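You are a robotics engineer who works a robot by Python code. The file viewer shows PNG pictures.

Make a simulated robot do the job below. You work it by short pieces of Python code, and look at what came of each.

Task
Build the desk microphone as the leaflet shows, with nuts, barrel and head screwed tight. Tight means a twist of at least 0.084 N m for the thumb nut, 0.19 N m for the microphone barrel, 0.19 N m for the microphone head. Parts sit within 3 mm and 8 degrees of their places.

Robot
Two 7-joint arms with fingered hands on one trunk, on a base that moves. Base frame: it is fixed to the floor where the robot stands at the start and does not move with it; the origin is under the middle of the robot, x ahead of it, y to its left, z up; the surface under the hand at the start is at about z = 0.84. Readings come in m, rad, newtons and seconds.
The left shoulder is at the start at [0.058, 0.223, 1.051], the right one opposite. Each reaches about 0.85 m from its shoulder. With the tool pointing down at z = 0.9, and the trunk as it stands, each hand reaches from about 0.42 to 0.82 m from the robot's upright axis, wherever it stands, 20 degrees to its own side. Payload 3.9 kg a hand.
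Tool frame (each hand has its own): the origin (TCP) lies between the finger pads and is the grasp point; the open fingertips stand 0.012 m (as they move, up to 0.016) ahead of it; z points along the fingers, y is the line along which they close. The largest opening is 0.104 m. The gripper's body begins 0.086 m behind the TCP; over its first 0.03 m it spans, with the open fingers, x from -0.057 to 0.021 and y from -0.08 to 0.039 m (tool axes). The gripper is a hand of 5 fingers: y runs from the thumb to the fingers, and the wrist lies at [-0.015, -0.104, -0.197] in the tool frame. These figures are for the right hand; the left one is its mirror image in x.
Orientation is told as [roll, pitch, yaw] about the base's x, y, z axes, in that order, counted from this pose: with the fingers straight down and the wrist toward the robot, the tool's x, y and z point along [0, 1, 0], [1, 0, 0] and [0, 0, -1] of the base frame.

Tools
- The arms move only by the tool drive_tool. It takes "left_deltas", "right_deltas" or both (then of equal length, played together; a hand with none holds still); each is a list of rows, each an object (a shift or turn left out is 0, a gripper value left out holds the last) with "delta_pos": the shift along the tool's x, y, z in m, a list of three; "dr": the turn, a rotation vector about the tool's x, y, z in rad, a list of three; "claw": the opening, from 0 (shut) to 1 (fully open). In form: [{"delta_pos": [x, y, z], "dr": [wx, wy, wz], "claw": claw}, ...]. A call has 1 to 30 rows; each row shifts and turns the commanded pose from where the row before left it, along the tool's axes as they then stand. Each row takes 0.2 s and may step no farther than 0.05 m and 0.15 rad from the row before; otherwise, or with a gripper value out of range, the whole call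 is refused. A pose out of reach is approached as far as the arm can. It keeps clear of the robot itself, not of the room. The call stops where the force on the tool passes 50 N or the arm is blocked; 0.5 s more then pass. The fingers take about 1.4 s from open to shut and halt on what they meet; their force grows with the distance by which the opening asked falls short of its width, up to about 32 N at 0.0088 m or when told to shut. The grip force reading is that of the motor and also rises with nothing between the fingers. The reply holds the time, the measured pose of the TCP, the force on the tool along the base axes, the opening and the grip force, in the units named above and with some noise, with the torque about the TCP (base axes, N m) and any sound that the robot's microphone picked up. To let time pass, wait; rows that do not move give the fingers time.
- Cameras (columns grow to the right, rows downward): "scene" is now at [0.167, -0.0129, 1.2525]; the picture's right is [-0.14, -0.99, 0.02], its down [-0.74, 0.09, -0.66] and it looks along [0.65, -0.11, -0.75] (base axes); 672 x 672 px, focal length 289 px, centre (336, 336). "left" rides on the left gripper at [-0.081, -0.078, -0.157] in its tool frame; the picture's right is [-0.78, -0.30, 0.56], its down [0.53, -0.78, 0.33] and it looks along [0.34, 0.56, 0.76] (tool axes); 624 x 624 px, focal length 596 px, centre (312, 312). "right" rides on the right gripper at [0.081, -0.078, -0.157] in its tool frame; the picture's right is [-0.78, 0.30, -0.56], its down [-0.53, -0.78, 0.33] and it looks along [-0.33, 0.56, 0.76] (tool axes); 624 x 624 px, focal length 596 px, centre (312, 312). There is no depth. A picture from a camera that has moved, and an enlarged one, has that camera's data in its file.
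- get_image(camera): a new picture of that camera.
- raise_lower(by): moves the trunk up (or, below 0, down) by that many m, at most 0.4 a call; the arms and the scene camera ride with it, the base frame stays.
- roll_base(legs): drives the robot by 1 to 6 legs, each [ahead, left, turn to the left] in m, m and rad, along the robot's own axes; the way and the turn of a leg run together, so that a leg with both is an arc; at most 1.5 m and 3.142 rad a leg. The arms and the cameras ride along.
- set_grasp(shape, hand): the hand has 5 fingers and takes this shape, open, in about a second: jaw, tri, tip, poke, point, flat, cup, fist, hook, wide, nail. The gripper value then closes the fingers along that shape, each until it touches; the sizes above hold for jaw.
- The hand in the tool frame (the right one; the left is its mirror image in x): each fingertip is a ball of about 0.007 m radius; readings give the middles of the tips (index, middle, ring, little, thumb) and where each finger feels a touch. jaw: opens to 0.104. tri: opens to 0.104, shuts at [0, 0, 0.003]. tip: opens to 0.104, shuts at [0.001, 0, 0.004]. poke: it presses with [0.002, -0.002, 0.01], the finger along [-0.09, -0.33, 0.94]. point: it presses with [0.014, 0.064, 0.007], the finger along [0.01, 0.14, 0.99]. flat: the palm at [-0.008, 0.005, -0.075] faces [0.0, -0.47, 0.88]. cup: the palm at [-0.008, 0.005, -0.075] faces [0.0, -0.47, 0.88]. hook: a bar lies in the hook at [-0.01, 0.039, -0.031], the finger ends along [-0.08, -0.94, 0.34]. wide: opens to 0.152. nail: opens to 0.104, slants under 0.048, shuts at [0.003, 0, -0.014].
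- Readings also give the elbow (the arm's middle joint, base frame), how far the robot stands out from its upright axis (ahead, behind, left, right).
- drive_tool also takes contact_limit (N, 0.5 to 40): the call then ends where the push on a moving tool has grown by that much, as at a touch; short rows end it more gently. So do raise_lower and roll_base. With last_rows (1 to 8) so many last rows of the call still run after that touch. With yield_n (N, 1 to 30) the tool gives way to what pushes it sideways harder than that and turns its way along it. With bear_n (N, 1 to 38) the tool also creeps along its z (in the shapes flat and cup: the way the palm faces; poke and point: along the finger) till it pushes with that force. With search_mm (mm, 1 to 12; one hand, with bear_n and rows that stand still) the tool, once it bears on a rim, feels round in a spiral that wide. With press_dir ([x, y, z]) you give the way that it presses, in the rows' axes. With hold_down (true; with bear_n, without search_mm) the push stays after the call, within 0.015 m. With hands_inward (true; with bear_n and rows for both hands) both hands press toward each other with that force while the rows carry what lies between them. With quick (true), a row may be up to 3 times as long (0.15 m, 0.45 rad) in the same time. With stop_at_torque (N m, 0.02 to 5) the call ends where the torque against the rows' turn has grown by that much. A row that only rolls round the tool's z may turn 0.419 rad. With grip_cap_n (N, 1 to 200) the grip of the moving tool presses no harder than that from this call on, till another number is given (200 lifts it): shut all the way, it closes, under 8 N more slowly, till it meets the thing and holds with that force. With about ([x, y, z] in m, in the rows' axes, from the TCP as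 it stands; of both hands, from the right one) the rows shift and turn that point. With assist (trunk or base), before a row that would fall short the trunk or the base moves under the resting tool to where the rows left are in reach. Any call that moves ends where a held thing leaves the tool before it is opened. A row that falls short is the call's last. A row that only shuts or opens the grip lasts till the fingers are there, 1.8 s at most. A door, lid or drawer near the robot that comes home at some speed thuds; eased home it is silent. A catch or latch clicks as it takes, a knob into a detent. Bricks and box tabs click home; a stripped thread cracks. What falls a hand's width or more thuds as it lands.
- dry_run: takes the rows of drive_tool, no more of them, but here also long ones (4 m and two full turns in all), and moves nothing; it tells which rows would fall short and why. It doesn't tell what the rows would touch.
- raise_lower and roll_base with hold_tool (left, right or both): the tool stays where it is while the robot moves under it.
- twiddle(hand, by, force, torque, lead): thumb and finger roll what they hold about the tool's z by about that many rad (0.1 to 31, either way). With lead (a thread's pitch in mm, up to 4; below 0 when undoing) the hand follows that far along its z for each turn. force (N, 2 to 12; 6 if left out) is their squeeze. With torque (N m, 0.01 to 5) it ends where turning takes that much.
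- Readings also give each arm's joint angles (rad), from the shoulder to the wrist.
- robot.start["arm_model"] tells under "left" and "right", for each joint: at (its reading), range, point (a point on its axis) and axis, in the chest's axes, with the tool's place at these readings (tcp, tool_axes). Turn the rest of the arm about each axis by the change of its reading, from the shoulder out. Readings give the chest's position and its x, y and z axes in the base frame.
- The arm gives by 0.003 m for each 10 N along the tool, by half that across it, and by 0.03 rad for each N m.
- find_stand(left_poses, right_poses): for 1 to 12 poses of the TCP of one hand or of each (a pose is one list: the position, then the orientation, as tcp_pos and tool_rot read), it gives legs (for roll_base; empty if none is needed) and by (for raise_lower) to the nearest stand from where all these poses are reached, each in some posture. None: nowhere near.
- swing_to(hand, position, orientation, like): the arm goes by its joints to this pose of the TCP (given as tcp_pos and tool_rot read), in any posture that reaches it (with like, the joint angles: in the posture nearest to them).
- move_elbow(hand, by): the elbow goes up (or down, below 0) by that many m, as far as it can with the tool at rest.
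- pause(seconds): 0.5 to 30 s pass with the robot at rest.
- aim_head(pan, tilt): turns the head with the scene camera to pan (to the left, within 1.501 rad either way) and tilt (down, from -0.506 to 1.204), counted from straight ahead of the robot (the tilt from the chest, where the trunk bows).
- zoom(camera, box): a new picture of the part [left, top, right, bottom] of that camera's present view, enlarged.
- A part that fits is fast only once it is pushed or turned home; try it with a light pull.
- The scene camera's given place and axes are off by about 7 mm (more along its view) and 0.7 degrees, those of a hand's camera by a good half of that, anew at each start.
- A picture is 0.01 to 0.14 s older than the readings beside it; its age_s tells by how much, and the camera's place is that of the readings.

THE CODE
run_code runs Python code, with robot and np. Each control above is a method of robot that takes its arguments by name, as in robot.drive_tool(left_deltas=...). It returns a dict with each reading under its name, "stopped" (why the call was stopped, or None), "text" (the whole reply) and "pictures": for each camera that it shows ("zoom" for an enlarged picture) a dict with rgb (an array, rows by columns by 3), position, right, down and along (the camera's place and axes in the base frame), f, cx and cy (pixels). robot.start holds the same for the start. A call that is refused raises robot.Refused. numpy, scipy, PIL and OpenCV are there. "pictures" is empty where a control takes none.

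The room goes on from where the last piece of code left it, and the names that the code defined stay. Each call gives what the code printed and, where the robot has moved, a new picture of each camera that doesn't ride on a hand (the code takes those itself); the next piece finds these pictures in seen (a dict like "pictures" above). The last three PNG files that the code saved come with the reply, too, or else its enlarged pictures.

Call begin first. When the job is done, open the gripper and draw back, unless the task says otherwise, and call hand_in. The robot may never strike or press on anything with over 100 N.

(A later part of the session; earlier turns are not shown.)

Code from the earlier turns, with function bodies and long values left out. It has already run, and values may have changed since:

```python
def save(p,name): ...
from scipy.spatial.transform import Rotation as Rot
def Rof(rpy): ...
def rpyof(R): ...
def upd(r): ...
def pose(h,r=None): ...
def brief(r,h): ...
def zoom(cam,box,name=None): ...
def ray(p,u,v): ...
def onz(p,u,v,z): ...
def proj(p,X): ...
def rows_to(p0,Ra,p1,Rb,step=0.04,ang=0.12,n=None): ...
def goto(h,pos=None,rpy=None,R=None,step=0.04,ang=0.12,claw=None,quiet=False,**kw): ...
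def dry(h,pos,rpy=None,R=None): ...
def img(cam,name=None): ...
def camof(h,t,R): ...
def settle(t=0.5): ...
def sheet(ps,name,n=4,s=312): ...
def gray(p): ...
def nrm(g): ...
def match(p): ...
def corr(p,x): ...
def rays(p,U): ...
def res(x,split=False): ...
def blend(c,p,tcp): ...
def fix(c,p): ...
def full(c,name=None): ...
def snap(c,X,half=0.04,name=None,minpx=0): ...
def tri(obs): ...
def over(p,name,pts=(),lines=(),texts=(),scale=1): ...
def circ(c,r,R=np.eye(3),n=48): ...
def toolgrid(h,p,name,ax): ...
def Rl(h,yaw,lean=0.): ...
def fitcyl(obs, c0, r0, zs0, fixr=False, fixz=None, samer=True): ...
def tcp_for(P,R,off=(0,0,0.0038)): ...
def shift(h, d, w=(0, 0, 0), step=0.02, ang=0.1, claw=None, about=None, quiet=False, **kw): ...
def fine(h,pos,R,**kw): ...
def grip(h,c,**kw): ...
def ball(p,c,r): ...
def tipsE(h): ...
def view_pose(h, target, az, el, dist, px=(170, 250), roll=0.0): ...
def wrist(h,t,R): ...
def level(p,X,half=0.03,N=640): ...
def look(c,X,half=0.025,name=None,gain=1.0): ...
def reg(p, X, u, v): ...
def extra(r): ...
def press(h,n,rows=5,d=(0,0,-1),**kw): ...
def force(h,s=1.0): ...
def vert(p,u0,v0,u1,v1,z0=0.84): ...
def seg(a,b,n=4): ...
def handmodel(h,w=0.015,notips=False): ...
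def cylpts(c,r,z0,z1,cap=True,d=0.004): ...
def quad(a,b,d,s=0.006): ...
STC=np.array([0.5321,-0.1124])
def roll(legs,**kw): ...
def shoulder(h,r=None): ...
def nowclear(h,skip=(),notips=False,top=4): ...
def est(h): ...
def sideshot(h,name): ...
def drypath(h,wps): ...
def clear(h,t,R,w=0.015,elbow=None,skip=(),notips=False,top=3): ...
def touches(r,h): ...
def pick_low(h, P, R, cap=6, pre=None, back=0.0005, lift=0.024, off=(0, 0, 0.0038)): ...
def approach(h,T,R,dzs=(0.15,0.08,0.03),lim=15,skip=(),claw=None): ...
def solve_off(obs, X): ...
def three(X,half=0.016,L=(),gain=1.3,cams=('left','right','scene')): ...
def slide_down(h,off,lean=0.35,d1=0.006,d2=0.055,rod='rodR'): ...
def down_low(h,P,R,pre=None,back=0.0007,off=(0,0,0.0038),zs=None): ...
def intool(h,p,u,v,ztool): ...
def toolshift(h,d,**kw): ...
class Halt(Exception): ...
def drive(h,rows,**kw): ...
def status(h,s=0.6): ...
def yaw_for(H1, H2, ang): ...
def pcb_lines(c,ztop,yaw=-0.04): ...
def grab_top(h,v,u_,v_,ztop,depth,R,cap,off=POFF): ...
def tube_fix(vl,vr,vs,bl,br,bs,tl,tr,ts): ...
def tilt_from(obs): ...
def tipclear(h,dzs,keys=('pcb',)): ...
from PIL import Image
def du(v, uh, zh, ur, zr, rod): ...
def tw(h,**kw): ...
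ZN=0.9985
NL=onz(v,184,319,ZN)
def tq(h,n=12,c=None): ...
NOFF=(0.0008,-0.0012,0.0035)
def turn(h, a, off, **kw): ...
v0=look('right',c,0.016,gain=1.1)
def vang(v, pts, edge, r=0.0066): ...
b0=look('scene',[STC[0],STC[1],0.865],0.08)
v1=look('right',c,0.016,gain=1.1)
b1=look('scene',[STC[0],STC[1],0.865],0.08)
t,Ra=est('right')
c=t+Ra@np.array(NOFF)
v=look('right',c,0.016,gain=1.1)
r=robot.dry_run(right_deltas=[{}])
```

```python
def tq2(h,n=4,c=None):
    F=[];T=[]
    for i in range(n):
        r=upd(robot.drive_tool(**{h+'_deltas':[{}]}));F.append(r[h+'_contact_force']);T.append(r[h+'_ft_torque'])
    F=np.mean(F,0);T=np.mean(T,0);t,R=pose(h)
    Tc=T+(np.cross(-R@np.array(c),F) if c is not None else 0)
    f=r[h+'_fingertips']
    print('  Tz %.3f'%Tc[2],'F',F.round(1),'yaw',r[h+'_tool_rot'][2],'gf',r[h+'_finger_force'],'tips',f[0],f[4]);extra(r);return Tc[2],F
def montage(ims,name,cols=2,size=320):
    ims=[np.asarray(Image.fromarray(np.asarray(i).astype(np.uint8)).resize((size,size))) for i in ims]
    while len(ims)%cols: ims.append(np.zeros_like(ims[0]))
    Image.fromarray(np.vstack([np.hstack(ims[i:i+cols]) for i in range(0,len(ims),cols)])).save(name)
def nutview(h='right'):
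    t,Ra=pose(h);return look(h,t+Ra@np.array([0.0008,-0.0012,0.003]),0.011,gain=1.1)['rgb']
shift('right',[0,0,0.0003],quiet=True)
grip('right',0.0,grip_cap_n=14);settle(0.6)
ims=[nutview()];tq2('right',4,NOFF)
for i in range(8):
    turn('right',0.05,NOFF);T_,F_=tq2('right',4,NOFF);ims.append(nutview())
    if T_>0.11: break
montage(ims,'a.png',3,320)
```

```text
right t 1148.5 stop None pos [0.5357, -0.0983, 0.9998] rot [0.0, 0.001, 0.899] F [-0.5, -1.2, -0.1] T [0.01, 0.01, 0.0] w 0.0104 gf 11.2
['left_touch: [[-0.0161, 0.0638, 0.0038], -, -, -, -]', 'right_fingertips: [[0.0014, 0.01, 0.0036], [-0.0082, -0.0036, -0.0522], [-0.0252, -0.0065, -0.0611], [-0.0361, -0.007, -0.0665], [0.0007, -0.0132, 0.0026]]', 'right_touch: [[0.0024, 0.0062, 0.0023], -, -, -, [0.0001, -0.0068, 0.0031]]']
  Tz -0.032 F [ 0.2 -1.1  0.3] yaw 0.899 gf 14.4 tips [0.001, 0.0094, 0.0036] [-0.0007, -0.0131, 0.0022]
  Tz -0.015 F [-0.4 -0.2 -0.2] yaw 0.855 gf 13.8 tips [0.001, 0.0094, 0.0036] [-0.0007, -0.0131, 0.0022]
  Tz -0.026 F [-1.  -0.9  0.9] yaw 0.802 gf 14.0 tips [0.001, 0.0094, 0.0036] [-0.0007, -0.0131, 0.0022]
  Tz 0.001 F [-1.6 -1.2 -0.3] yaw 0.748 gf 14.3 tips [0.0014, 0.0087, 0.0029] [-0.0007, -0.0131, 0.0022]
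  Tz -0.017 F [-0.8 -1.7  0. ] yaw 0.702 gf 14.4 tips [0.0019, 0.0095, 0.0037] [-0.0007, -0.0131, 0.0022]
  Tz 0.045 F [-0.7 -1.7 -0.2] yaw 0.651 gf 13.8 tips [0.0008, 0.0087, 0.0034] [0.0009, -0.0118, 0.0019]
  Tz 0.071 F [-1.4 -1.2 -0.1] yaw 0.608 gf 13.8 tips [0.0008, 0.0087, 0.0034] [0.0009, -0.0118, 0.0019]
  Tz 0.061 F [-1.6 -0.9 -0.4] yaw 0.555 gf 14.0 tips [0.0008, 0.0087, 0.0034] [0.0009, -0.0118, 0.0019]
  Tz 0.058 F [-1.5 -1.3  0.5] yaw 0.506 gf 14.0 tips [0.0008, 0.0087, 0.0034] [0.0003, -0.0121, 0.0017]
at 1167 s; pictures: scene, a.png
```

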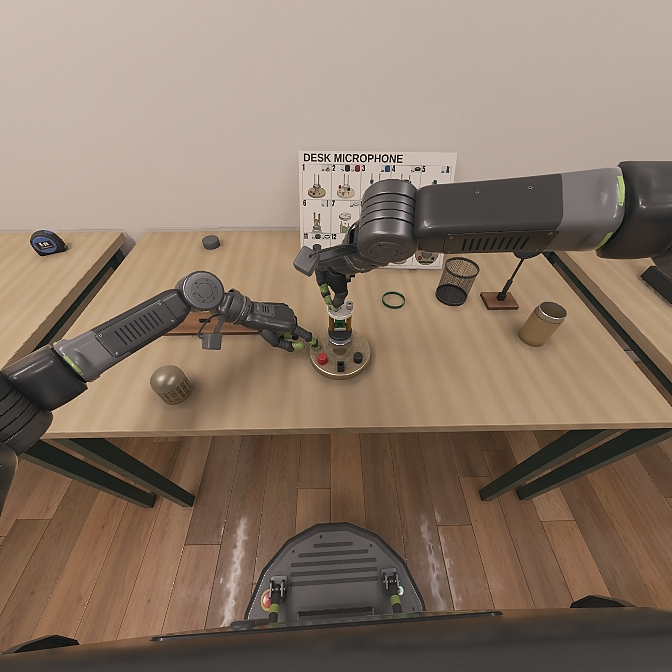

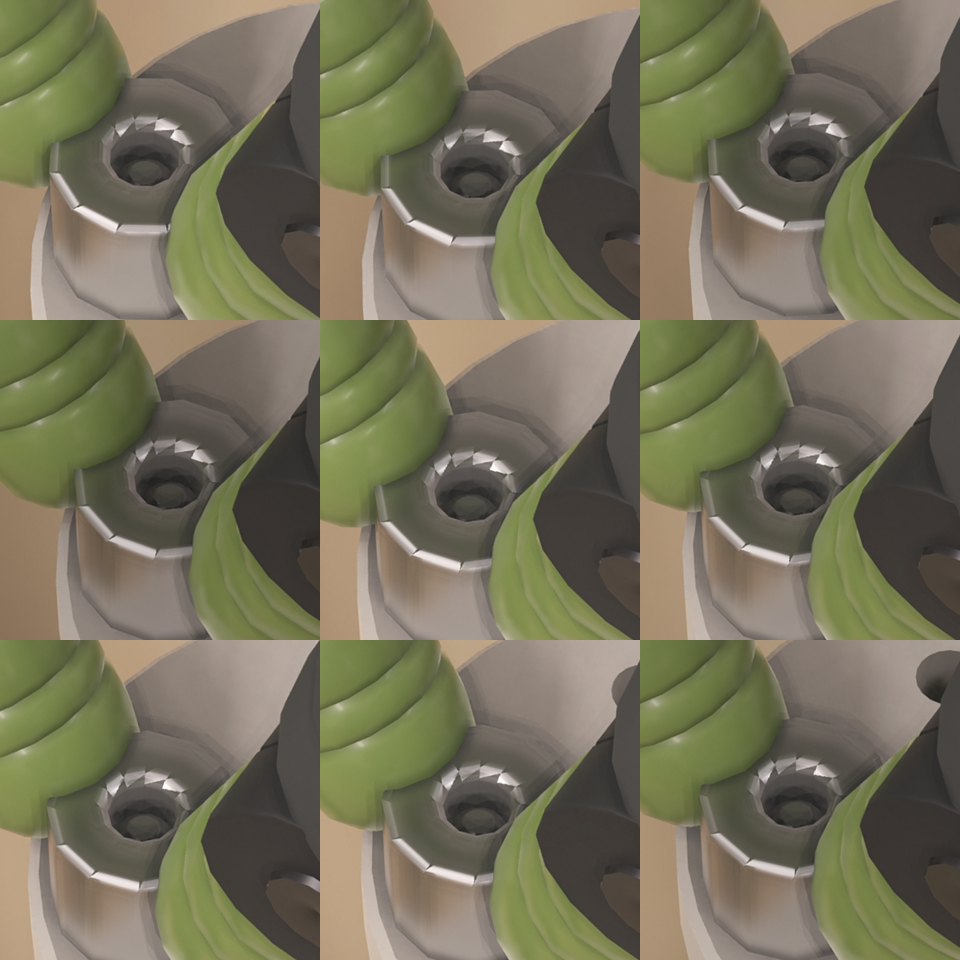

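```python
def nutang(v,u1,u2,uc,r=0.0066):
    d=(np.array([NL[0],NL[1],ZN])-v['position'])@v['along'];s=v['f']/d
    az=np.arctan2(v['along'][1],v['along'][0])
    return np.degrees(az+np.mean([np.arcsin((u1-uc)/(r*s))+np.pi/12,np.arcsin((u2-uc)/(r*s))-np.pi/12]))%30
def turnf(h,a,off,per=0.1,**kw):
    t,R=pose(h);n=int(np.ceil(abs(a)/per-1e-6));ax=R.T@np.array([0,0,-1.])
    r=drive(h,[{'dr':[float(x) for x in ax*a/n]}]*n,about=[float(x) for x in off],**kw);brief(r,h);extra(r);return r
def reopen(yaw,name,h='right'):
    grip(h,0.2);y=rpyof(pose(h)[1])[2]
    turnf(h,y-yaw,NOFF,per=0.14);settle()
    t,Ra=est(h);c=t+Ra@np.array(NOFF);c[2]=ZN
    v=look(h,c,0.016,gain=1.1);over(v,name,pts=[c]);return v
va=reopen(0.9,'a.png')
grip('right',0.0,grip_cap_n=17);status('right',0.5)
r=turnf('right',1.0,NOFF,per=0.1,stop_at_torque=0.11)
status('right',0.5);save({'rgb':nutview()},'b.png')
vb=reopen(0.9,'c.png')
```

```text
right t 1168.4 stop None pos [0.5373, -0.0974, 1.0011] rot [0.002, 0.001, 0.504] F [-0.8, 0.3, -0.5] T [0.02, 0.01, 0.03] w 0.0227 gf 0.0
['left_touch: [[-0.0144, 0.0624, 0.0043], -, -, -, -]', 'right_fingertips: [[0.0004, 0.0164, 0.0042], [-0.0087, -0.0041, -0.051], [-0.0258, -0.0053, -0.0583], [-0.0363, -0.0085, -0.0645], [-0.0004, -0.0188, 0.0039]]']
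right t 1169.4 stop None pos [0.5365, -0.0966, 0.9992] rot [-0.001, 0.004, 0.897] F [-0.3, 0.5, 0.3] T [0.0, 0.03, 0.03] w 0.0232 gf 0.0
right t 1171.5 stop None pos [0.5382, -0.0975, 0.999] rot [-0.001, 0.002, 0.897] F [3.7, -2.3, 0.2] T [-0.01, -0.05, -0.03] w 0.0099 gf 17.4
['left_touch: [[-0.0152, 0.063, 0.004], -, -, -, -]', 'right_fingertips: [[0.0029, 0.0082, 0.0035], [-0.0094, -0.0031, -0.0534], [-0.0253, -0.0067, -0.0616], [-0.0358, -0.007, -0.0671], [-0.0023, -0.0121, 0.0016]]', 'right_touch: [[0.0021, 0.0045, 0.0033], -, -, -, [0.0016, -0.0083, 0.0017]]']
['right_touch: [[0.0032, 0.0052, 0.0033], -, -, -, [0.0019, -0.0078, 0.0026]]']
  tips [0.0029, 0.0082, 0.0035] [-0.0086, -0.0034, -0.0565] [-0.0023, -0.0121, 0.0016] w 0.0099 gf 16.6 F [2.99, -1.42, 0.19] z 0.999
right t 1174.8 stop None pos [0.5378, -0.1022, 1.0004] rot [-0.004, 0.002, -0.105] F [1.5, -7.7, 1.7] T [-0.02, -0.01, 0.03] w 0.0001 gf 4.1
['right_touch: [[0.0013, 0.0007, 0.0019], -, -, -, -]']
  tips [0.003, 0.0013, 0.0034] [-0.0088, -0.003, -0.051] [-0.0056, 0.0042, -0.0007] w 0.0001 gf 16.9 F [3.32, -7.28, 0.25] z 0.9997
right t 1178.7 stop None pos [0.539, -0.1029, 0.9995] rot [-0.009, 0.003, -0.105] F [0.1, -0.4, 0.9] T [-0.01, 0.0, 0.02] w 0.0215 gf 0.0
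['left_touch: [[-0.0154, 0.064, 0.0046], -, -, -, -]', 'right_fingertips: [[0.0007, 0.0185, 0.0049], [-0.0078, -0.0029, -0.0473], [-0.0255, -0.0066, -0.0549], [-0.036, -0.008, -0.0616], [0.0011, -0.02, 0.0033]]']
right t 1180.8 stop None pos [0.5369, -0.0959, 1.0014] rot [-0.002, -0.009, 0.905] F [0.4, 0.2, 0.9] T [-0.05, 0.01, -0.02] w 0.0203 gf 0.0
at 1181 s; pictures: scene, a.png, b.png, c.png
```

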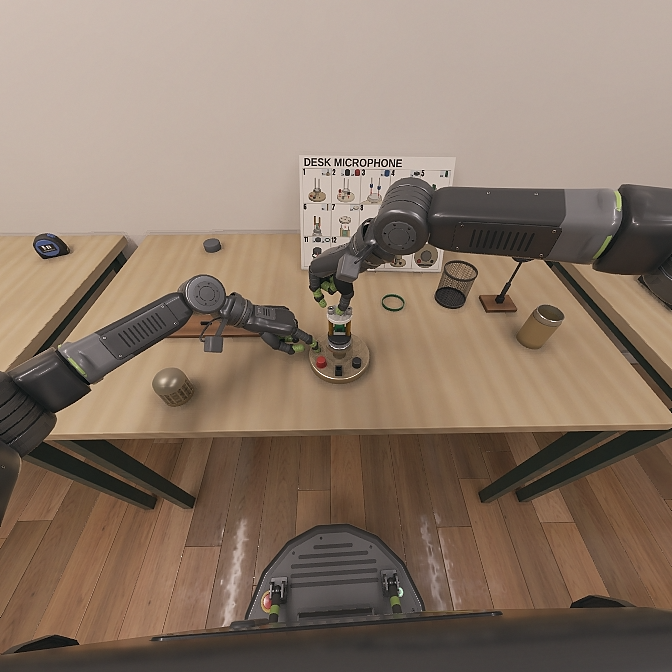

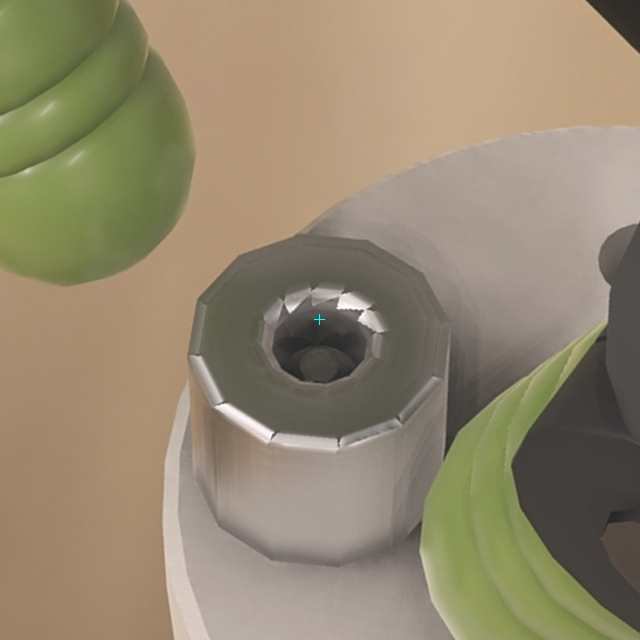

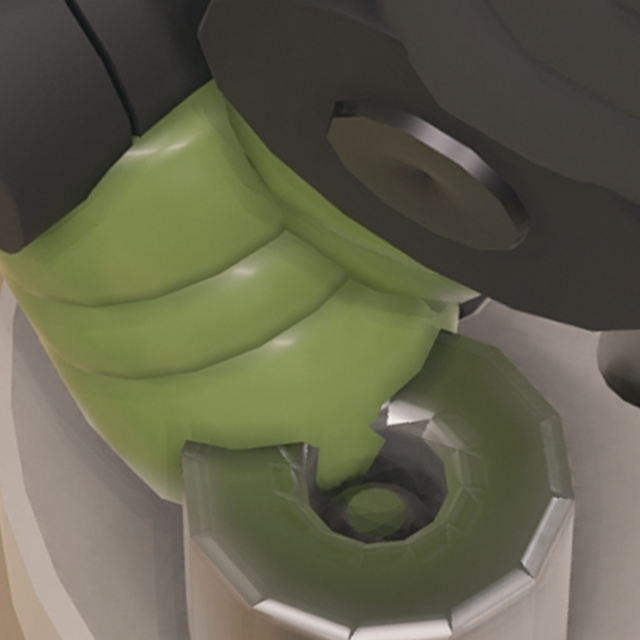

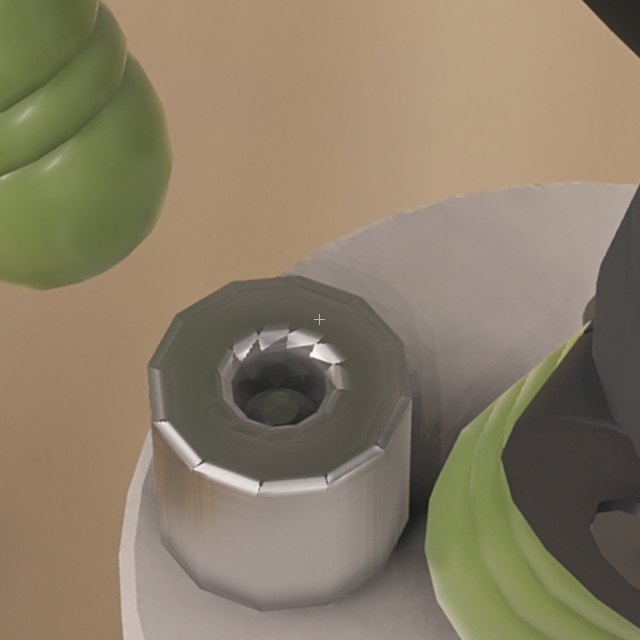

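```python
NOFF=(0.0007,-0.0006,0.0035)
def centre_on(v,u_,v_,h='right',dz=0):
    t,Ra=est(h);c=t+Ra@np.array(NOFF);P=onz(v,u_,v_,c[2]+0.002)
    d=P-c;d[2]=dz;print('centre by',(d*1000).round(2))
    shift(h,d,quiet=True);settle()
    t,Ra=est(h);c=t+Ra@np.array(NOFF)+[0,0,0.002]
    v=look(h,c,0.016,gain=1.1);return v,c
t,Ra=est('right');print(t)
P=onz(vb,281,377,ZN);c=t+Ra@np.array(NOFF);d=P-c;print(d*1000)
shift('right',[d[0],d[1],0],quiet=True)
r=shift('right',[0,0,-0.003],step=0.0008,contact_limit=2.5);shift('right',[0,0,0.0012],quiet=True);force('right',0.5)
t,Ra=est('right');c=t+Ra@np.array(NOFF);c[2]=ZN;print(t)
va=look('right',c,0.016,gain=1.1);over(va,'a.png',pts=[c])
```

```text
[ 0.5364 -0.0974  0.9997]
[-4.1076  1.1746  2.2632]
right t 1183.3 stop stopped in row 4 (right hand): the force on the tool changed by as much as was asked; the commanded pose now lies on the row's line, as far along as the tool got pos [0.5326, -0.0953, 1.0002] rot [-0.005, 0.0, 0.906] F [0.1, 0.2, 0.4] T [0.02, 0.02, -0.01] w 0.0202 gf 0.0
F [0.09, 0.32, -0.1] pos [0.5334, -0.096, 1.0014]
[ 0.5329 -0.0963  1.0013]
at 1184 s; pictures: scene, a.png
```

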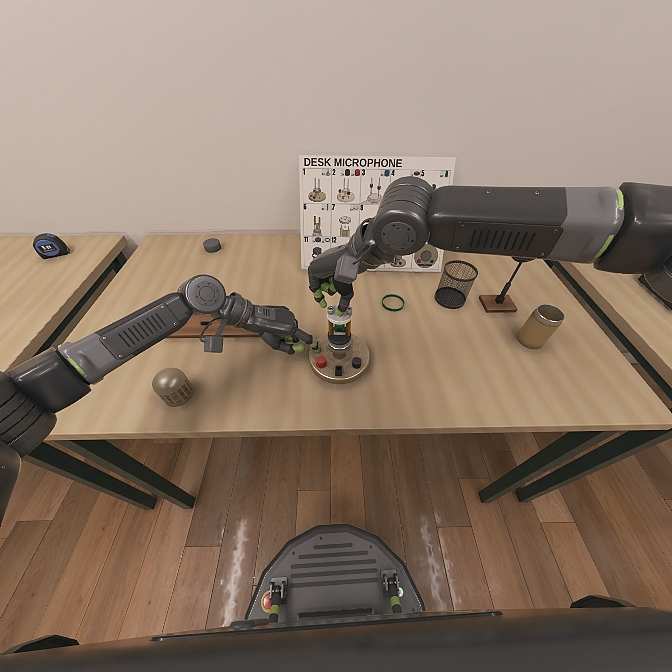

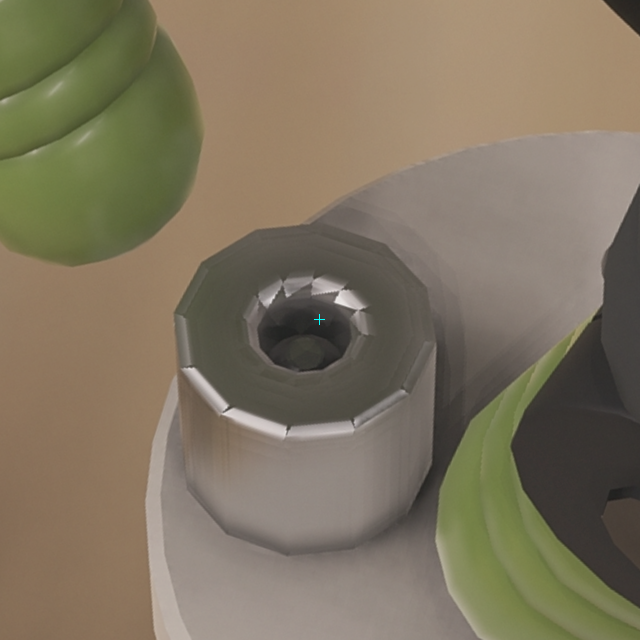

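```python
P=onz(va,305,322,ZN);d=P-c;shift('right',[d[0]*0.7,d[1]*0.7,-0.0003],quiet=True)
def quick_twist(h,cap,rows,lim):
    r=drive(h,[{'claw':0.0}],grip_cap_n=cap);status(h,0.5)
    r=drive(h,[{'dr':[0,0,a]} for a in rows],stop_at_torque=lim);brief(r,h);extra(r)
    f=r[h+'_fingertips'];print('   tips',f[0],f[1],f[4]);return r
r=quick_twist('right',15,[0.225,0.225],0.11)
save({'rgb':nutview()},'a.png');tq2('right',3)
def back_to(yaw,name,h='right',op=0.2):
    drive(h,[{'claw':op}]);y=rpyof(pose(h)[1])[2];n=max(1,int(np.ceil(abs(y-yaw)/0.12)))
    drive(h,[{'dr':[0,0,float((y-yaw)/n)]}]*n);settle()
    t,Ra=est(h);c=t+Ra@np.array(NOFF);c[2]=ZN
    v=look(h,c,0.016,gain=1.1);over(v,name,pts=[c]);print(t,rpyof(Ra));return v,c
vb,c=back_to(0.906,'b.png')
```

```text
['right_touch: [[-0.0018, 0.0023, 0.0027], -, -, -, [-0.0009, -0.0017, 0.0008]]']
  tips [0.0021, 0.0051, 0.0015] [-0.0091, -0.003, -0.055] [0.0057, -0.0035, 0.0008] w 0.007 gf 15.5 F [-6.34, 0.81, 0.27] z 1.0002
right t 1188.0 stop stopped in row 2 (right hand): the held thing left the tool; the commanded pose is now the measured one pos [0.5315, -0.0899, 1.0029] rot [0.008, -0.008, 0.586] F [1.2, 4.8, 0.7] T [0.07, 0.01, 0.01] w 0.0017 gf 14.7
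  >> ['stopped in row 2 (right hand): the held thing left the tool; the commanded pose is now the measured one']
   tips [0.0004, 0.006, 0.0034] [-0.0083, -0.005, -0.0521] [0.0064, 0.002, 0.0003]
  Tz 0.023 F [ 2.5  4.  -0.3] yaw 0.586 gf 15.0 tips [0.0004, 0.006, 0.0034] [0.0064, 0.002, 0.0003]
[ 0.5303 -0.0932  1.0028] [ 0.0085 -0.0082  0.9064]
at 1192 s; pictures: scene, a.png, b.png
```

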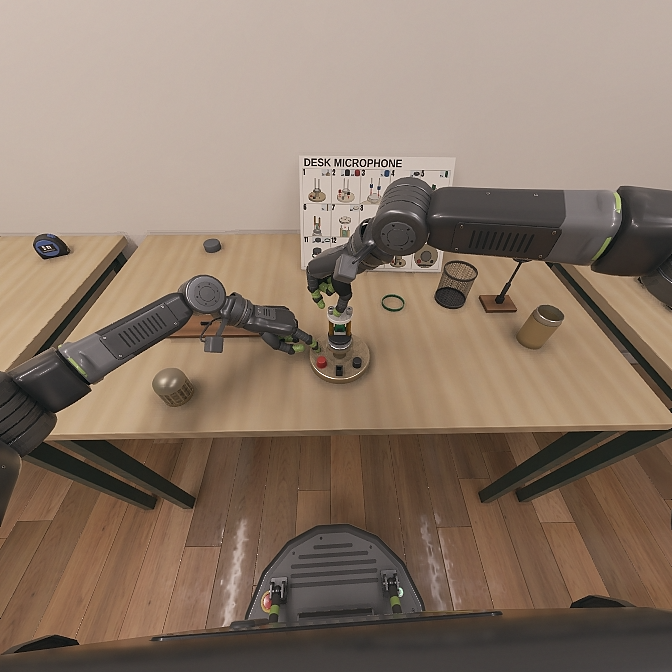

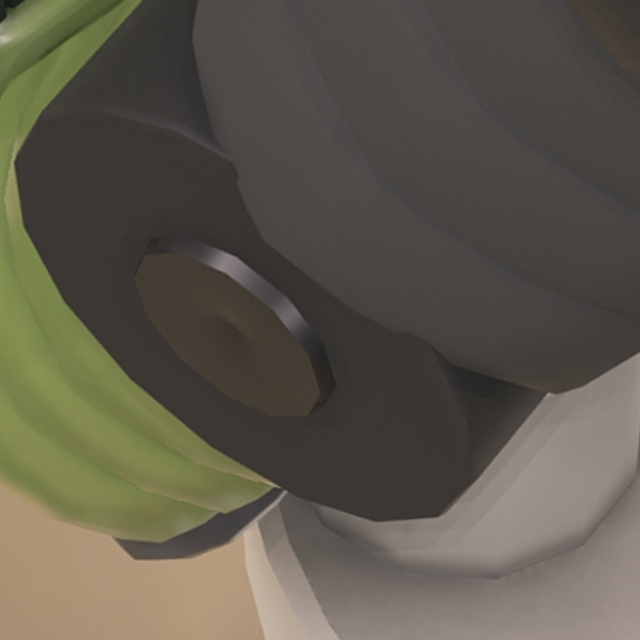

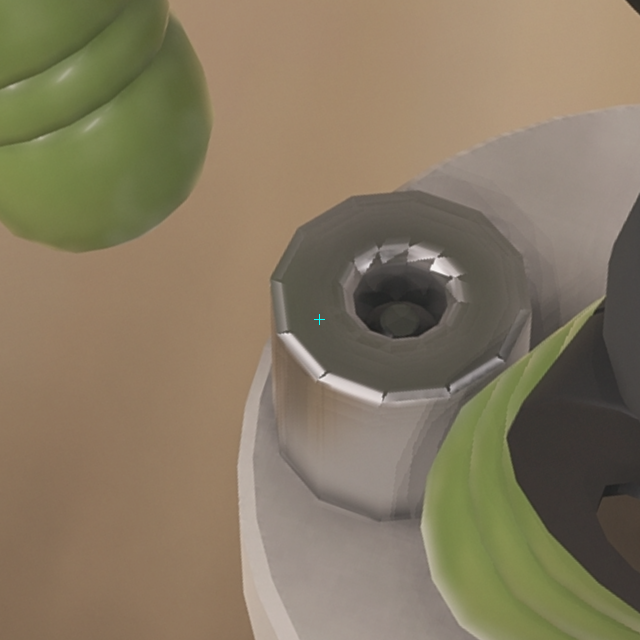

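```python
NOFF=(0.0013,-0.0008,0.0035)
def recentre(v,u_,v_,name='a.png',h='right',yaw=None,back=0.0010):
    t,Ra=est(h);c=t+Ra@np.array(NOFF);P=onz(v,u_,v_,ZN);d=P-c;print('nut',P,'by',(d*1000).round(1))
    Rw=Rl(h,rpyof(Ra)[2] if yaw is None else yaw)
    shift(h,[d[0],d[1],0.001],w=Rot.from_matrix(Rw@Ra.T).as_rotvec(),about=c,quiet=True)
    r=shift(h,[0,0,-0.006],step=0.0008,contact_limit=2.5,quiet=True);print(r['stopped'] is not None);shift(h,[0,0,back],quiet=True);force(h,0.5)
    t,Ra=est(h);c=t+Ra@np.array(NOFF);c[2]=ZN
    v=look(h,c,0.016,gain=1.1);over(v,name,pts=[c]);return v,c
va,c=recentre(vb,401,289)
status('left')
```

```text
nut [ 0.5317 -0.0971  0.9985] by [ 2.9 -4.1 -0.8]
True
F [0.12, -0.06, -0.05] pos [0.5335, -0.0954, 1.0021]
['left_touch: [[-0.0149, 0.0639, 0.0046], -, -, -, -]']
  tips [-0.0144, 0.0628, -0.0001] [0.0102, -0.0079, -0.0574] [-0.0171, 0.0306, -0.0269] w 0.0961 gf 0.0 F [-0.15, -0.36, 15.01] z 0.8526
at 1197 s; pictures: scene, a.png
```

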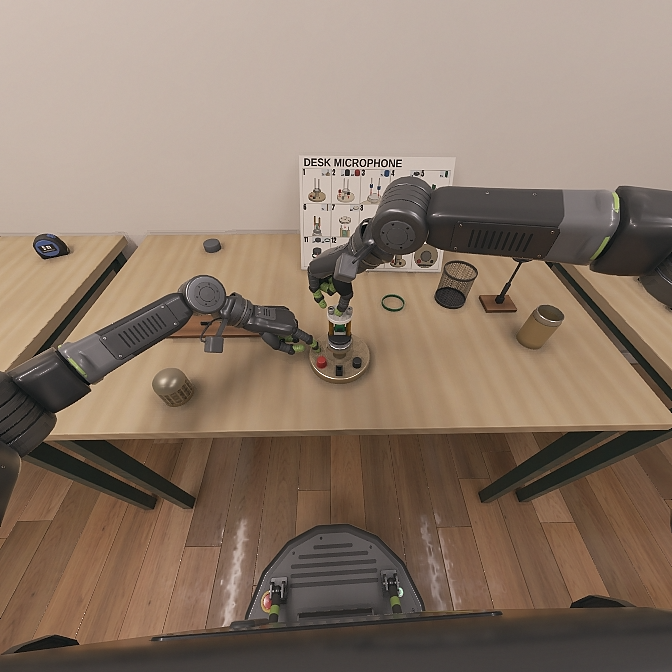

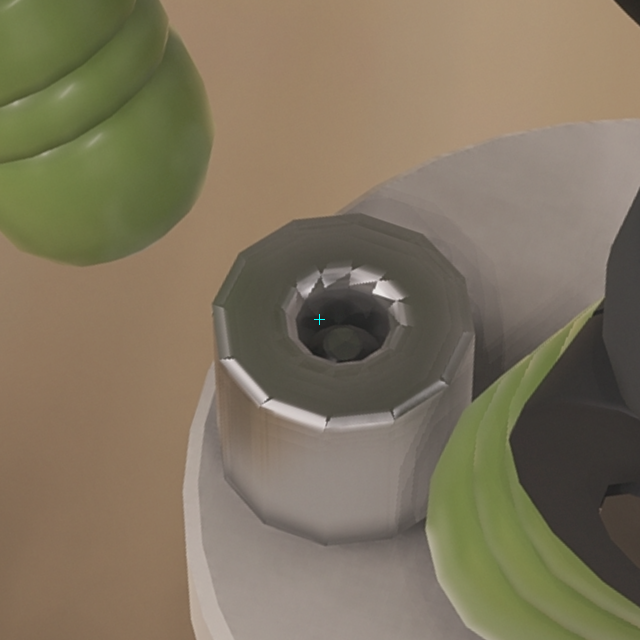

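```python
t,Ra=pose('right');shift('right',Ra@np.array([-0.0005,0,0.0003]),quiet=True)
r=drive('right',[{'claw':0.17}],grip_cap_n=200)
r=tw('right',by=0.6,force=12)
settle();t,Ra=est('right');c=t+Ra@np.array(NOFF);c[2]=ZN
v=look('right',c,0.016,gain=1.1);over(v,'a.png',pts=[c])
r=tw('right',by=0.6,force=12)
settle();t,Ra=est('right');c=t+Ra@np.array(NOFF);c[2]=ZN
v=look('right',c,0.016,gain=1.1);over(v,'b.png',pts=[c])
```

```text
time: 1207.2
fingers rolled: 0.628
strokes: 3
right t 1207.2 stop None pos [0.5343, -0.0966, 1.0] rot [0.001, 0.004, 0.907] F [0.1, -0.3, 0.5] T [0.02, -0.01, 0.01] w 0.0208 gf 0.0
time: 1215.1
fingers rolled: 0.768
strokes: 2
right t 1215.1 stop None pos [0.5346, -0.0964, 1.0] rot [0.001, 0.004, 0.907] F [0.1, -1.0, -0.4] T [-0.01, -0.01, 0.01] w 0.0172 gf 0.0
at 1216 s; pictures: scene, a.png, b.png
```

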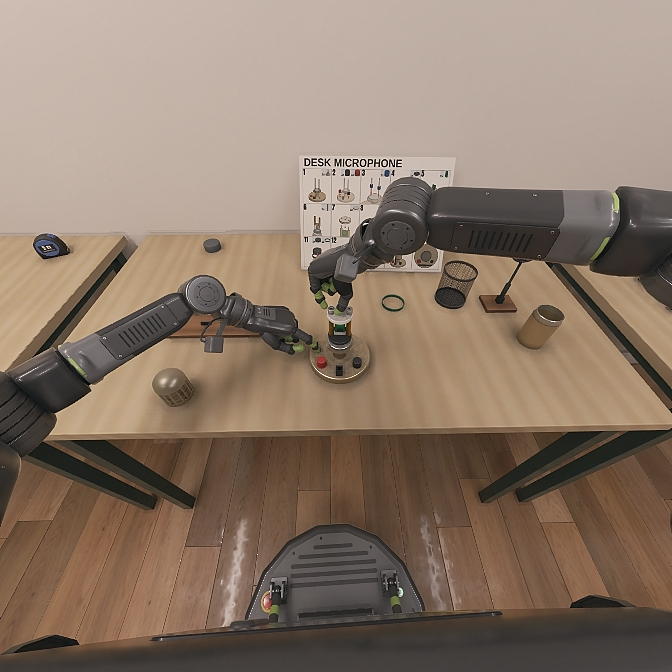

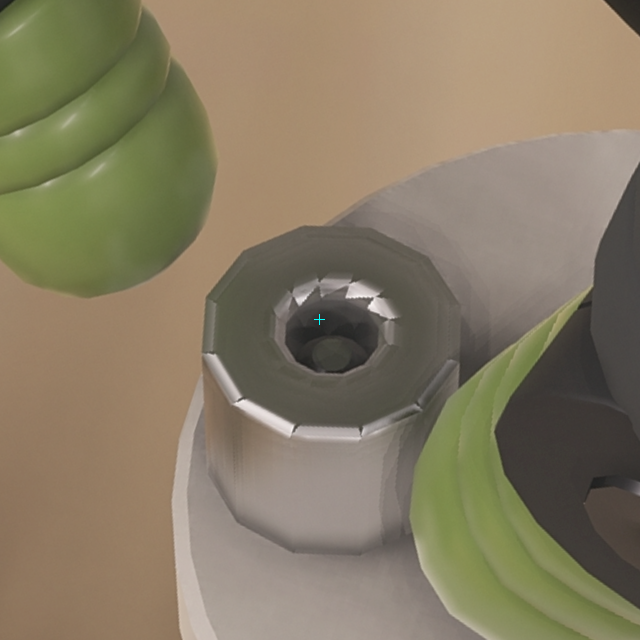

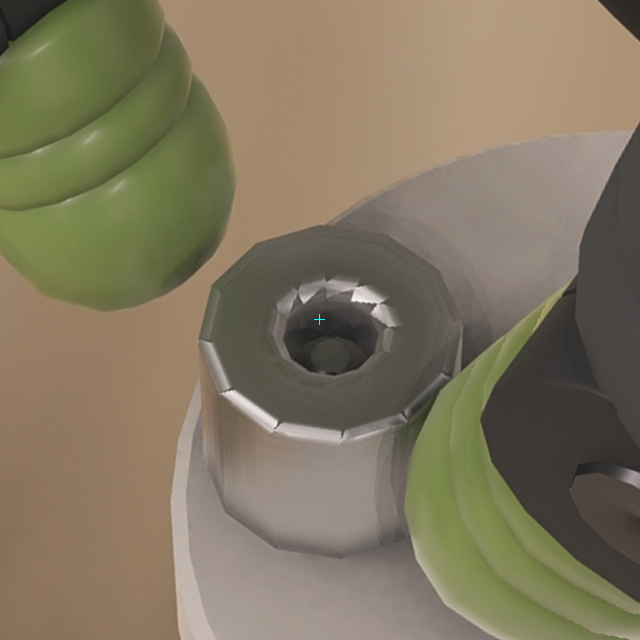

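```python
ims=[]
for i in range(3):
    r=tw('right',by=0.2,force=12)
    settle();t,Ra=est('right');c=t+Ra@np.array(NOFF);c[2]=ZN
    v=look('right',c,0.016,gain=1.1);over(v,'abc'[i]+'.png',pts=[c])
```

```text
time: 1220.9
fingers rolled: 0.297
strokes: 1
right t 1220.9 stop None pos [0.5344, -0.0966, 1.0001] rot [0.001, 0.004, 0.907] F [0.1, 0.3, 0.4] T [-0.02, 0.04, -0.01] w 0.013 gf 0.1
time: 1226.7
fingers rolled: 0.349
strokes: 1
right t 1226.7 stop None pos [0.5344, -0.0967, 1.0] rot [0.001, 0.004, 0.907] F [-0.9, 0.4, -1.2] T [0.0, 0.02, -0.01] w 0.0118 gf 0.1
time: 1232.5
fingers rolled: 0.349
strokes: 1
right t 1232.5 stop None pos [0.5346, -0.0968, 1.0001] rot [0.001, 0.004, 0.907] F [0.2, -0.6, 0.9] T [-0.01, -0.01, 0.04] w 0.0112 gf 0.2
at 1233 s; pictures: scene, a.png, b.png, c.png
```

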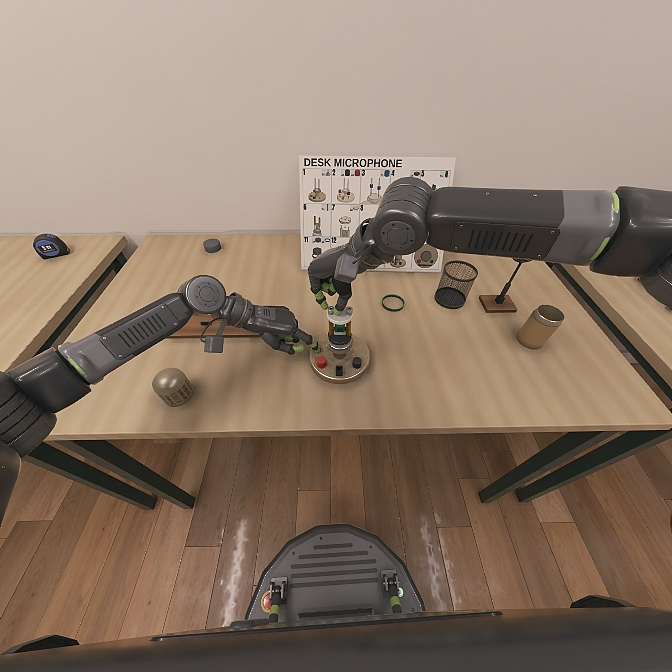

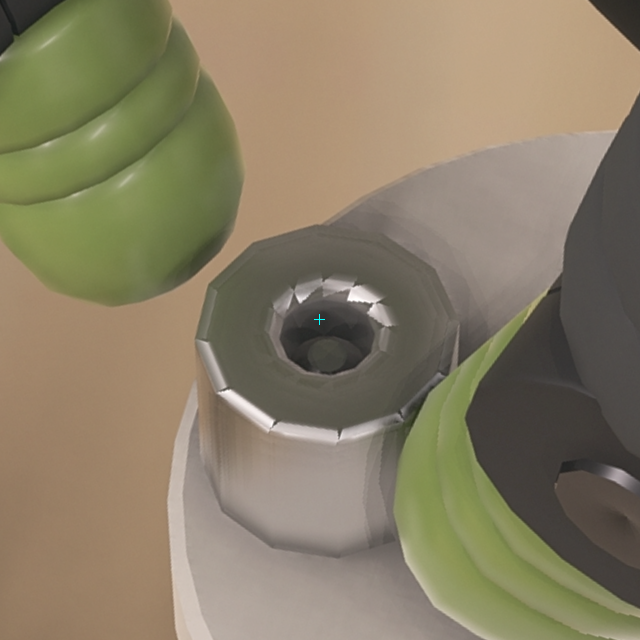

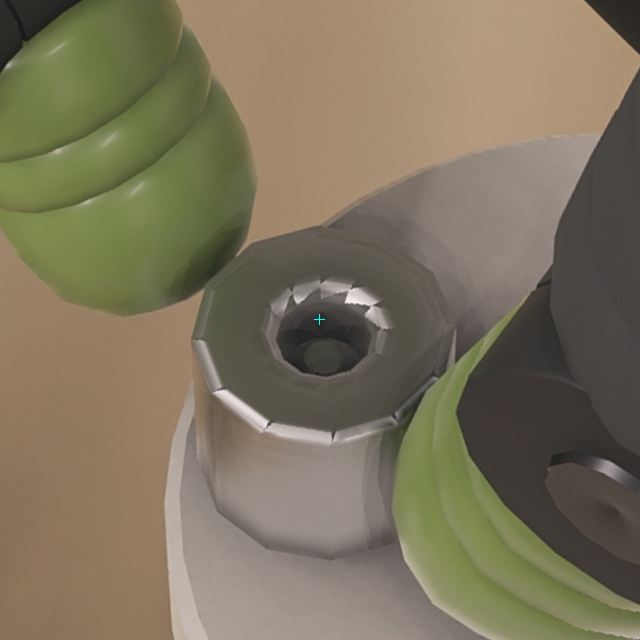

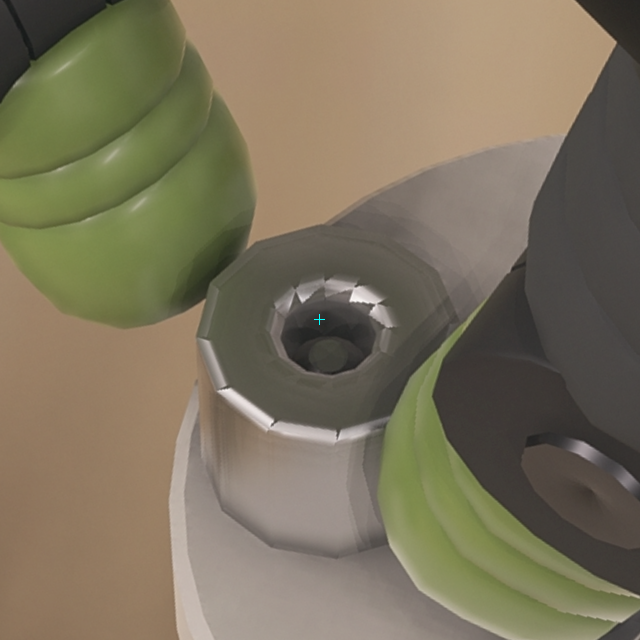

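```python
r=tw('right',by=5,force=12)
settle();t,Ra=est('right');c=t+Ra@np.array(NOFF);c[2]=ZN
v=look('right',c,0.016,gain=1.1);over(v,'a.png',pts=[c]);status('left')
```

```text
time: 1240.2
fingers rolled: 0.838
strokes: 2
stopped: it turns too hard, or the strokes slip, at about 0.11 N m
right t 1240.2 stop it turns too hard, or the strokes slip, at about 0.11 N m pos [0.531, -0.0951, 1.001] rot [0.003, 0.004, 0.909] F [-3.5, 1.0, -0.5] T [-0.04, -0.01, 0.01] w 0.0085 gf 0.2
['left_touch: [[-0.0138, 0.0627, 0.0039], -, -, -, -]']
  tips [-0.0141, 0.062, -0.0002] [0.0102, -0.0079, -0.0574] [-0.0171, 0.0306, -0.0269] w 0.0 gf 0.0 F [0.66, -0.82, 15.39] z 0.8527
at 1241 s; pictures: scene, a.png
```

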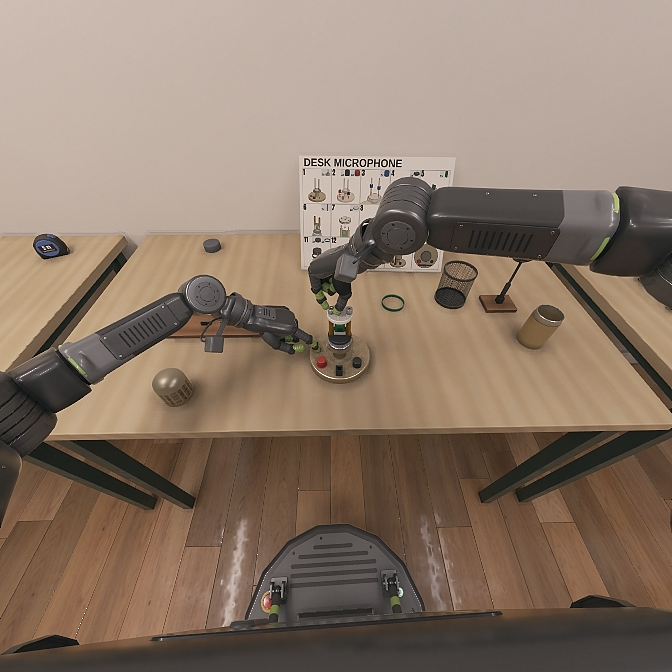

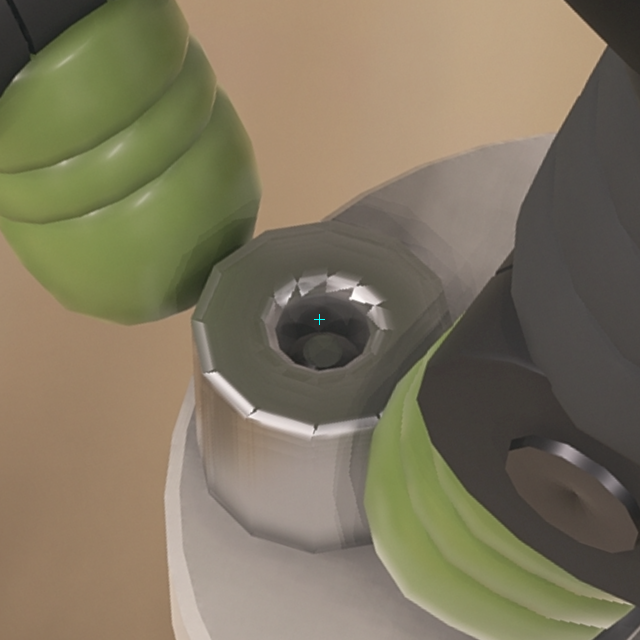

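```python
def nview(name=None,h='right'):
    settle();t,Ra=est(h);c=t+Ra@np.array(NOFF);c[2]=ZN
    v=look(h,c,0.016,gain=1.1)
    if name: over(v,name,pts=[c])
    return v,c
drive('right',[{'claw':0.17}]);force('right',0.5)
v,c=nview('a.png')
r=tw('right',by=5,force=12);drive('right',[{'claw':0.17}]);v,c=nview('b.png')
```

```text
F [-0.1, -0.16, -0.07] pos [0.5328, -0.0971, 1.0001]
time: 1250.4
fingers rolled: 1.484
strokes: 2
stopped: it turns too hard, or the strokes slip, at about 0.14 N m
right t 1250.4 stop it turns too hard, or the strokes slip, at about 0.14 N m pos [0.5329, -0.0974, 1.0001] rot [0.0, 0.003, 0.904] F [-0.5, -0.5, 0.0] T [0.0, 0.0, -0.03] w 0.0174 gf 0.1
at 1252 s; pictures: scene, a.png, b.png
```

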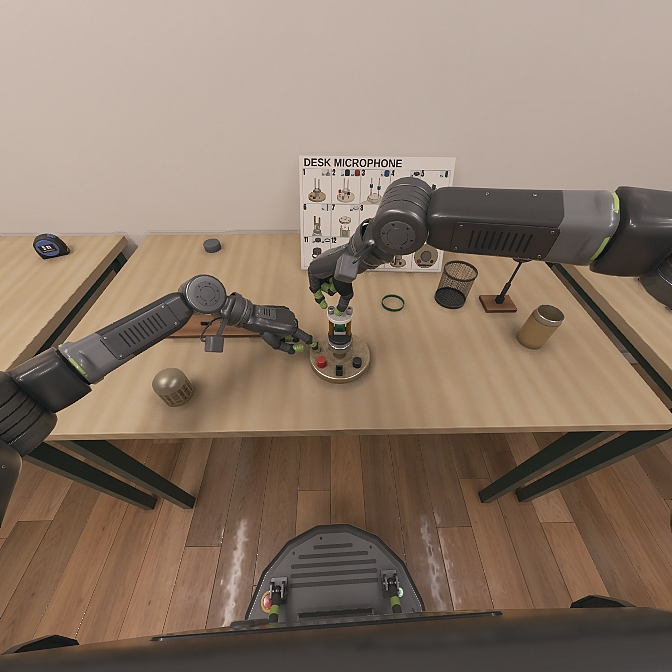

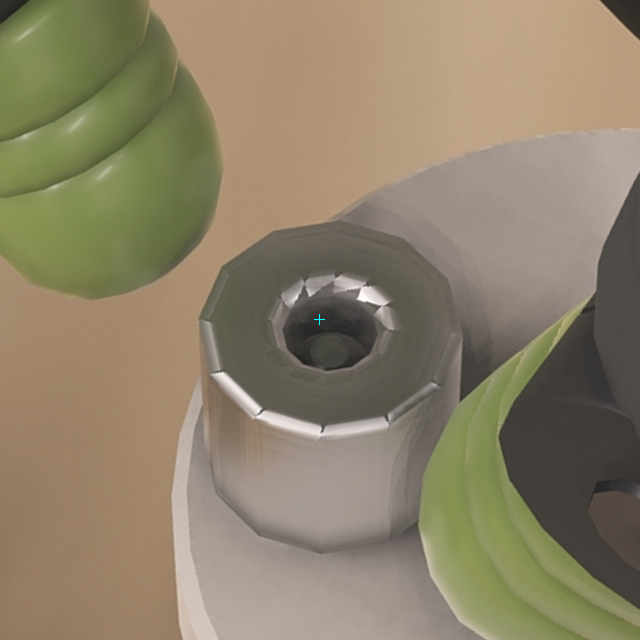

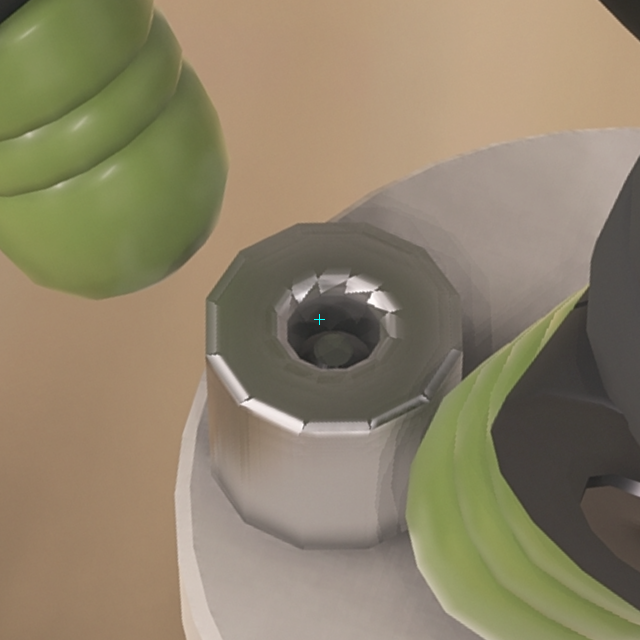

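```python
r=tw('right',by=5,force=12);drive('right',[{'claw':0.17}]);v,c=nview('a.png')
```

```text
time: 1259.3
fingers rolled: 0.977
strokes: 2
stopped: it turns too hard, or the strokes slip, at about 0.10 N m
right t 1259.3 stop it turns too hard, or the strokes slip, at about 0.10 N m pos [0.5329, -0.0972, 1.0001] rot [0.0, 0.003, 0.904] F [-0.3, -0.4, 0.3] T [0.0, 0.0, 0.01] w 0.0187 gf 0.1
at 1260 s; pictures: scene, a.png
```

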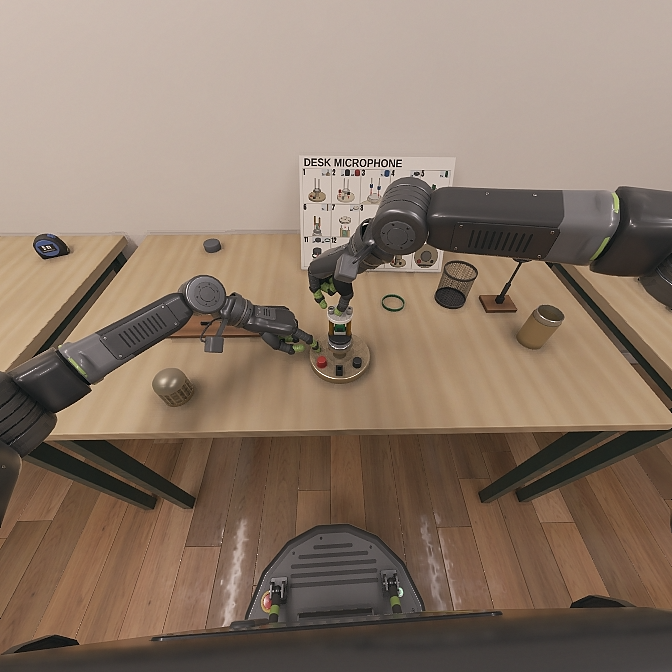

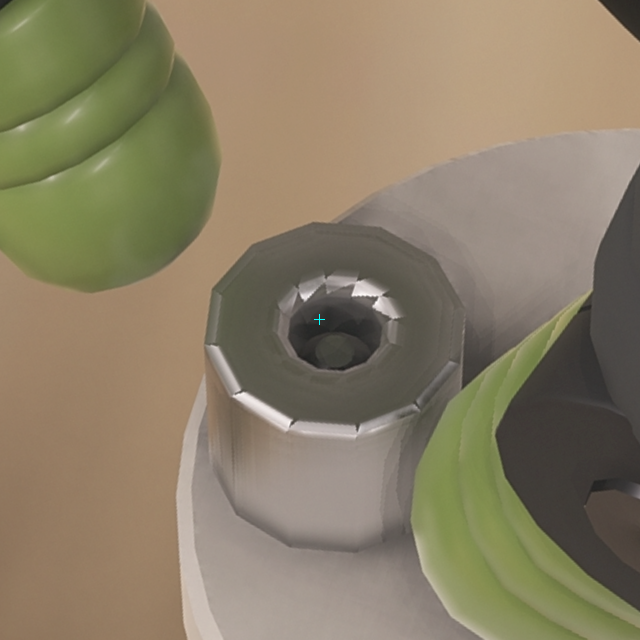

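```python
def rounds(n,name,h='right',force_=12):
    ims=[];out=[]
    for i in range(n):
        r=upd(robot.twiddle(hand=h,by=5,force=force_));print(i,r.get('fingers rolled'),r.get('strokes'),r['stopped'],r[h+'_tcp_pos']);extra(r) if 'sound' in r['text'] or 'crack' in r['text'] else None
        drive(h,[{'claw':0.17}]);v,c=nview();ims.append(v['rgb'][160:480,170:490])
        if 'crack' in r['text']: print(r['text']);break
    montage(ims,name,3,320)
rounds(6,'a.png')
```

```text
0 0.82 2 it turns too hard, or the strokes slip, at about 0.11 N m [0.5328, -0.0973, 1.0001]
1 0.838 2 it turns too hard, or the strokes slip, at about 0.14 N m [0.5329, -0.0973, 1.0001]
2 0.89 2 it turns too hard, or the strokes slip, at about 0.16 N m [0.5341, -0.0958, 1.0008]
3 0.977 2 it turns too hard, or the strokes slip, at about 0.15 N m [0.5341, -0.0959, 1.0008]
4 2.094 2 it turns too hard, or the strokes slip, at about 0.14 N m [0.5335, -0.096, 0.9996]
5 1.047 2 it turns too hard, or the strokes slip, at about 0.10 N m [0.5333, -0.0957, 0.9997]
at 1312 s; pictures: scene, a.png
```

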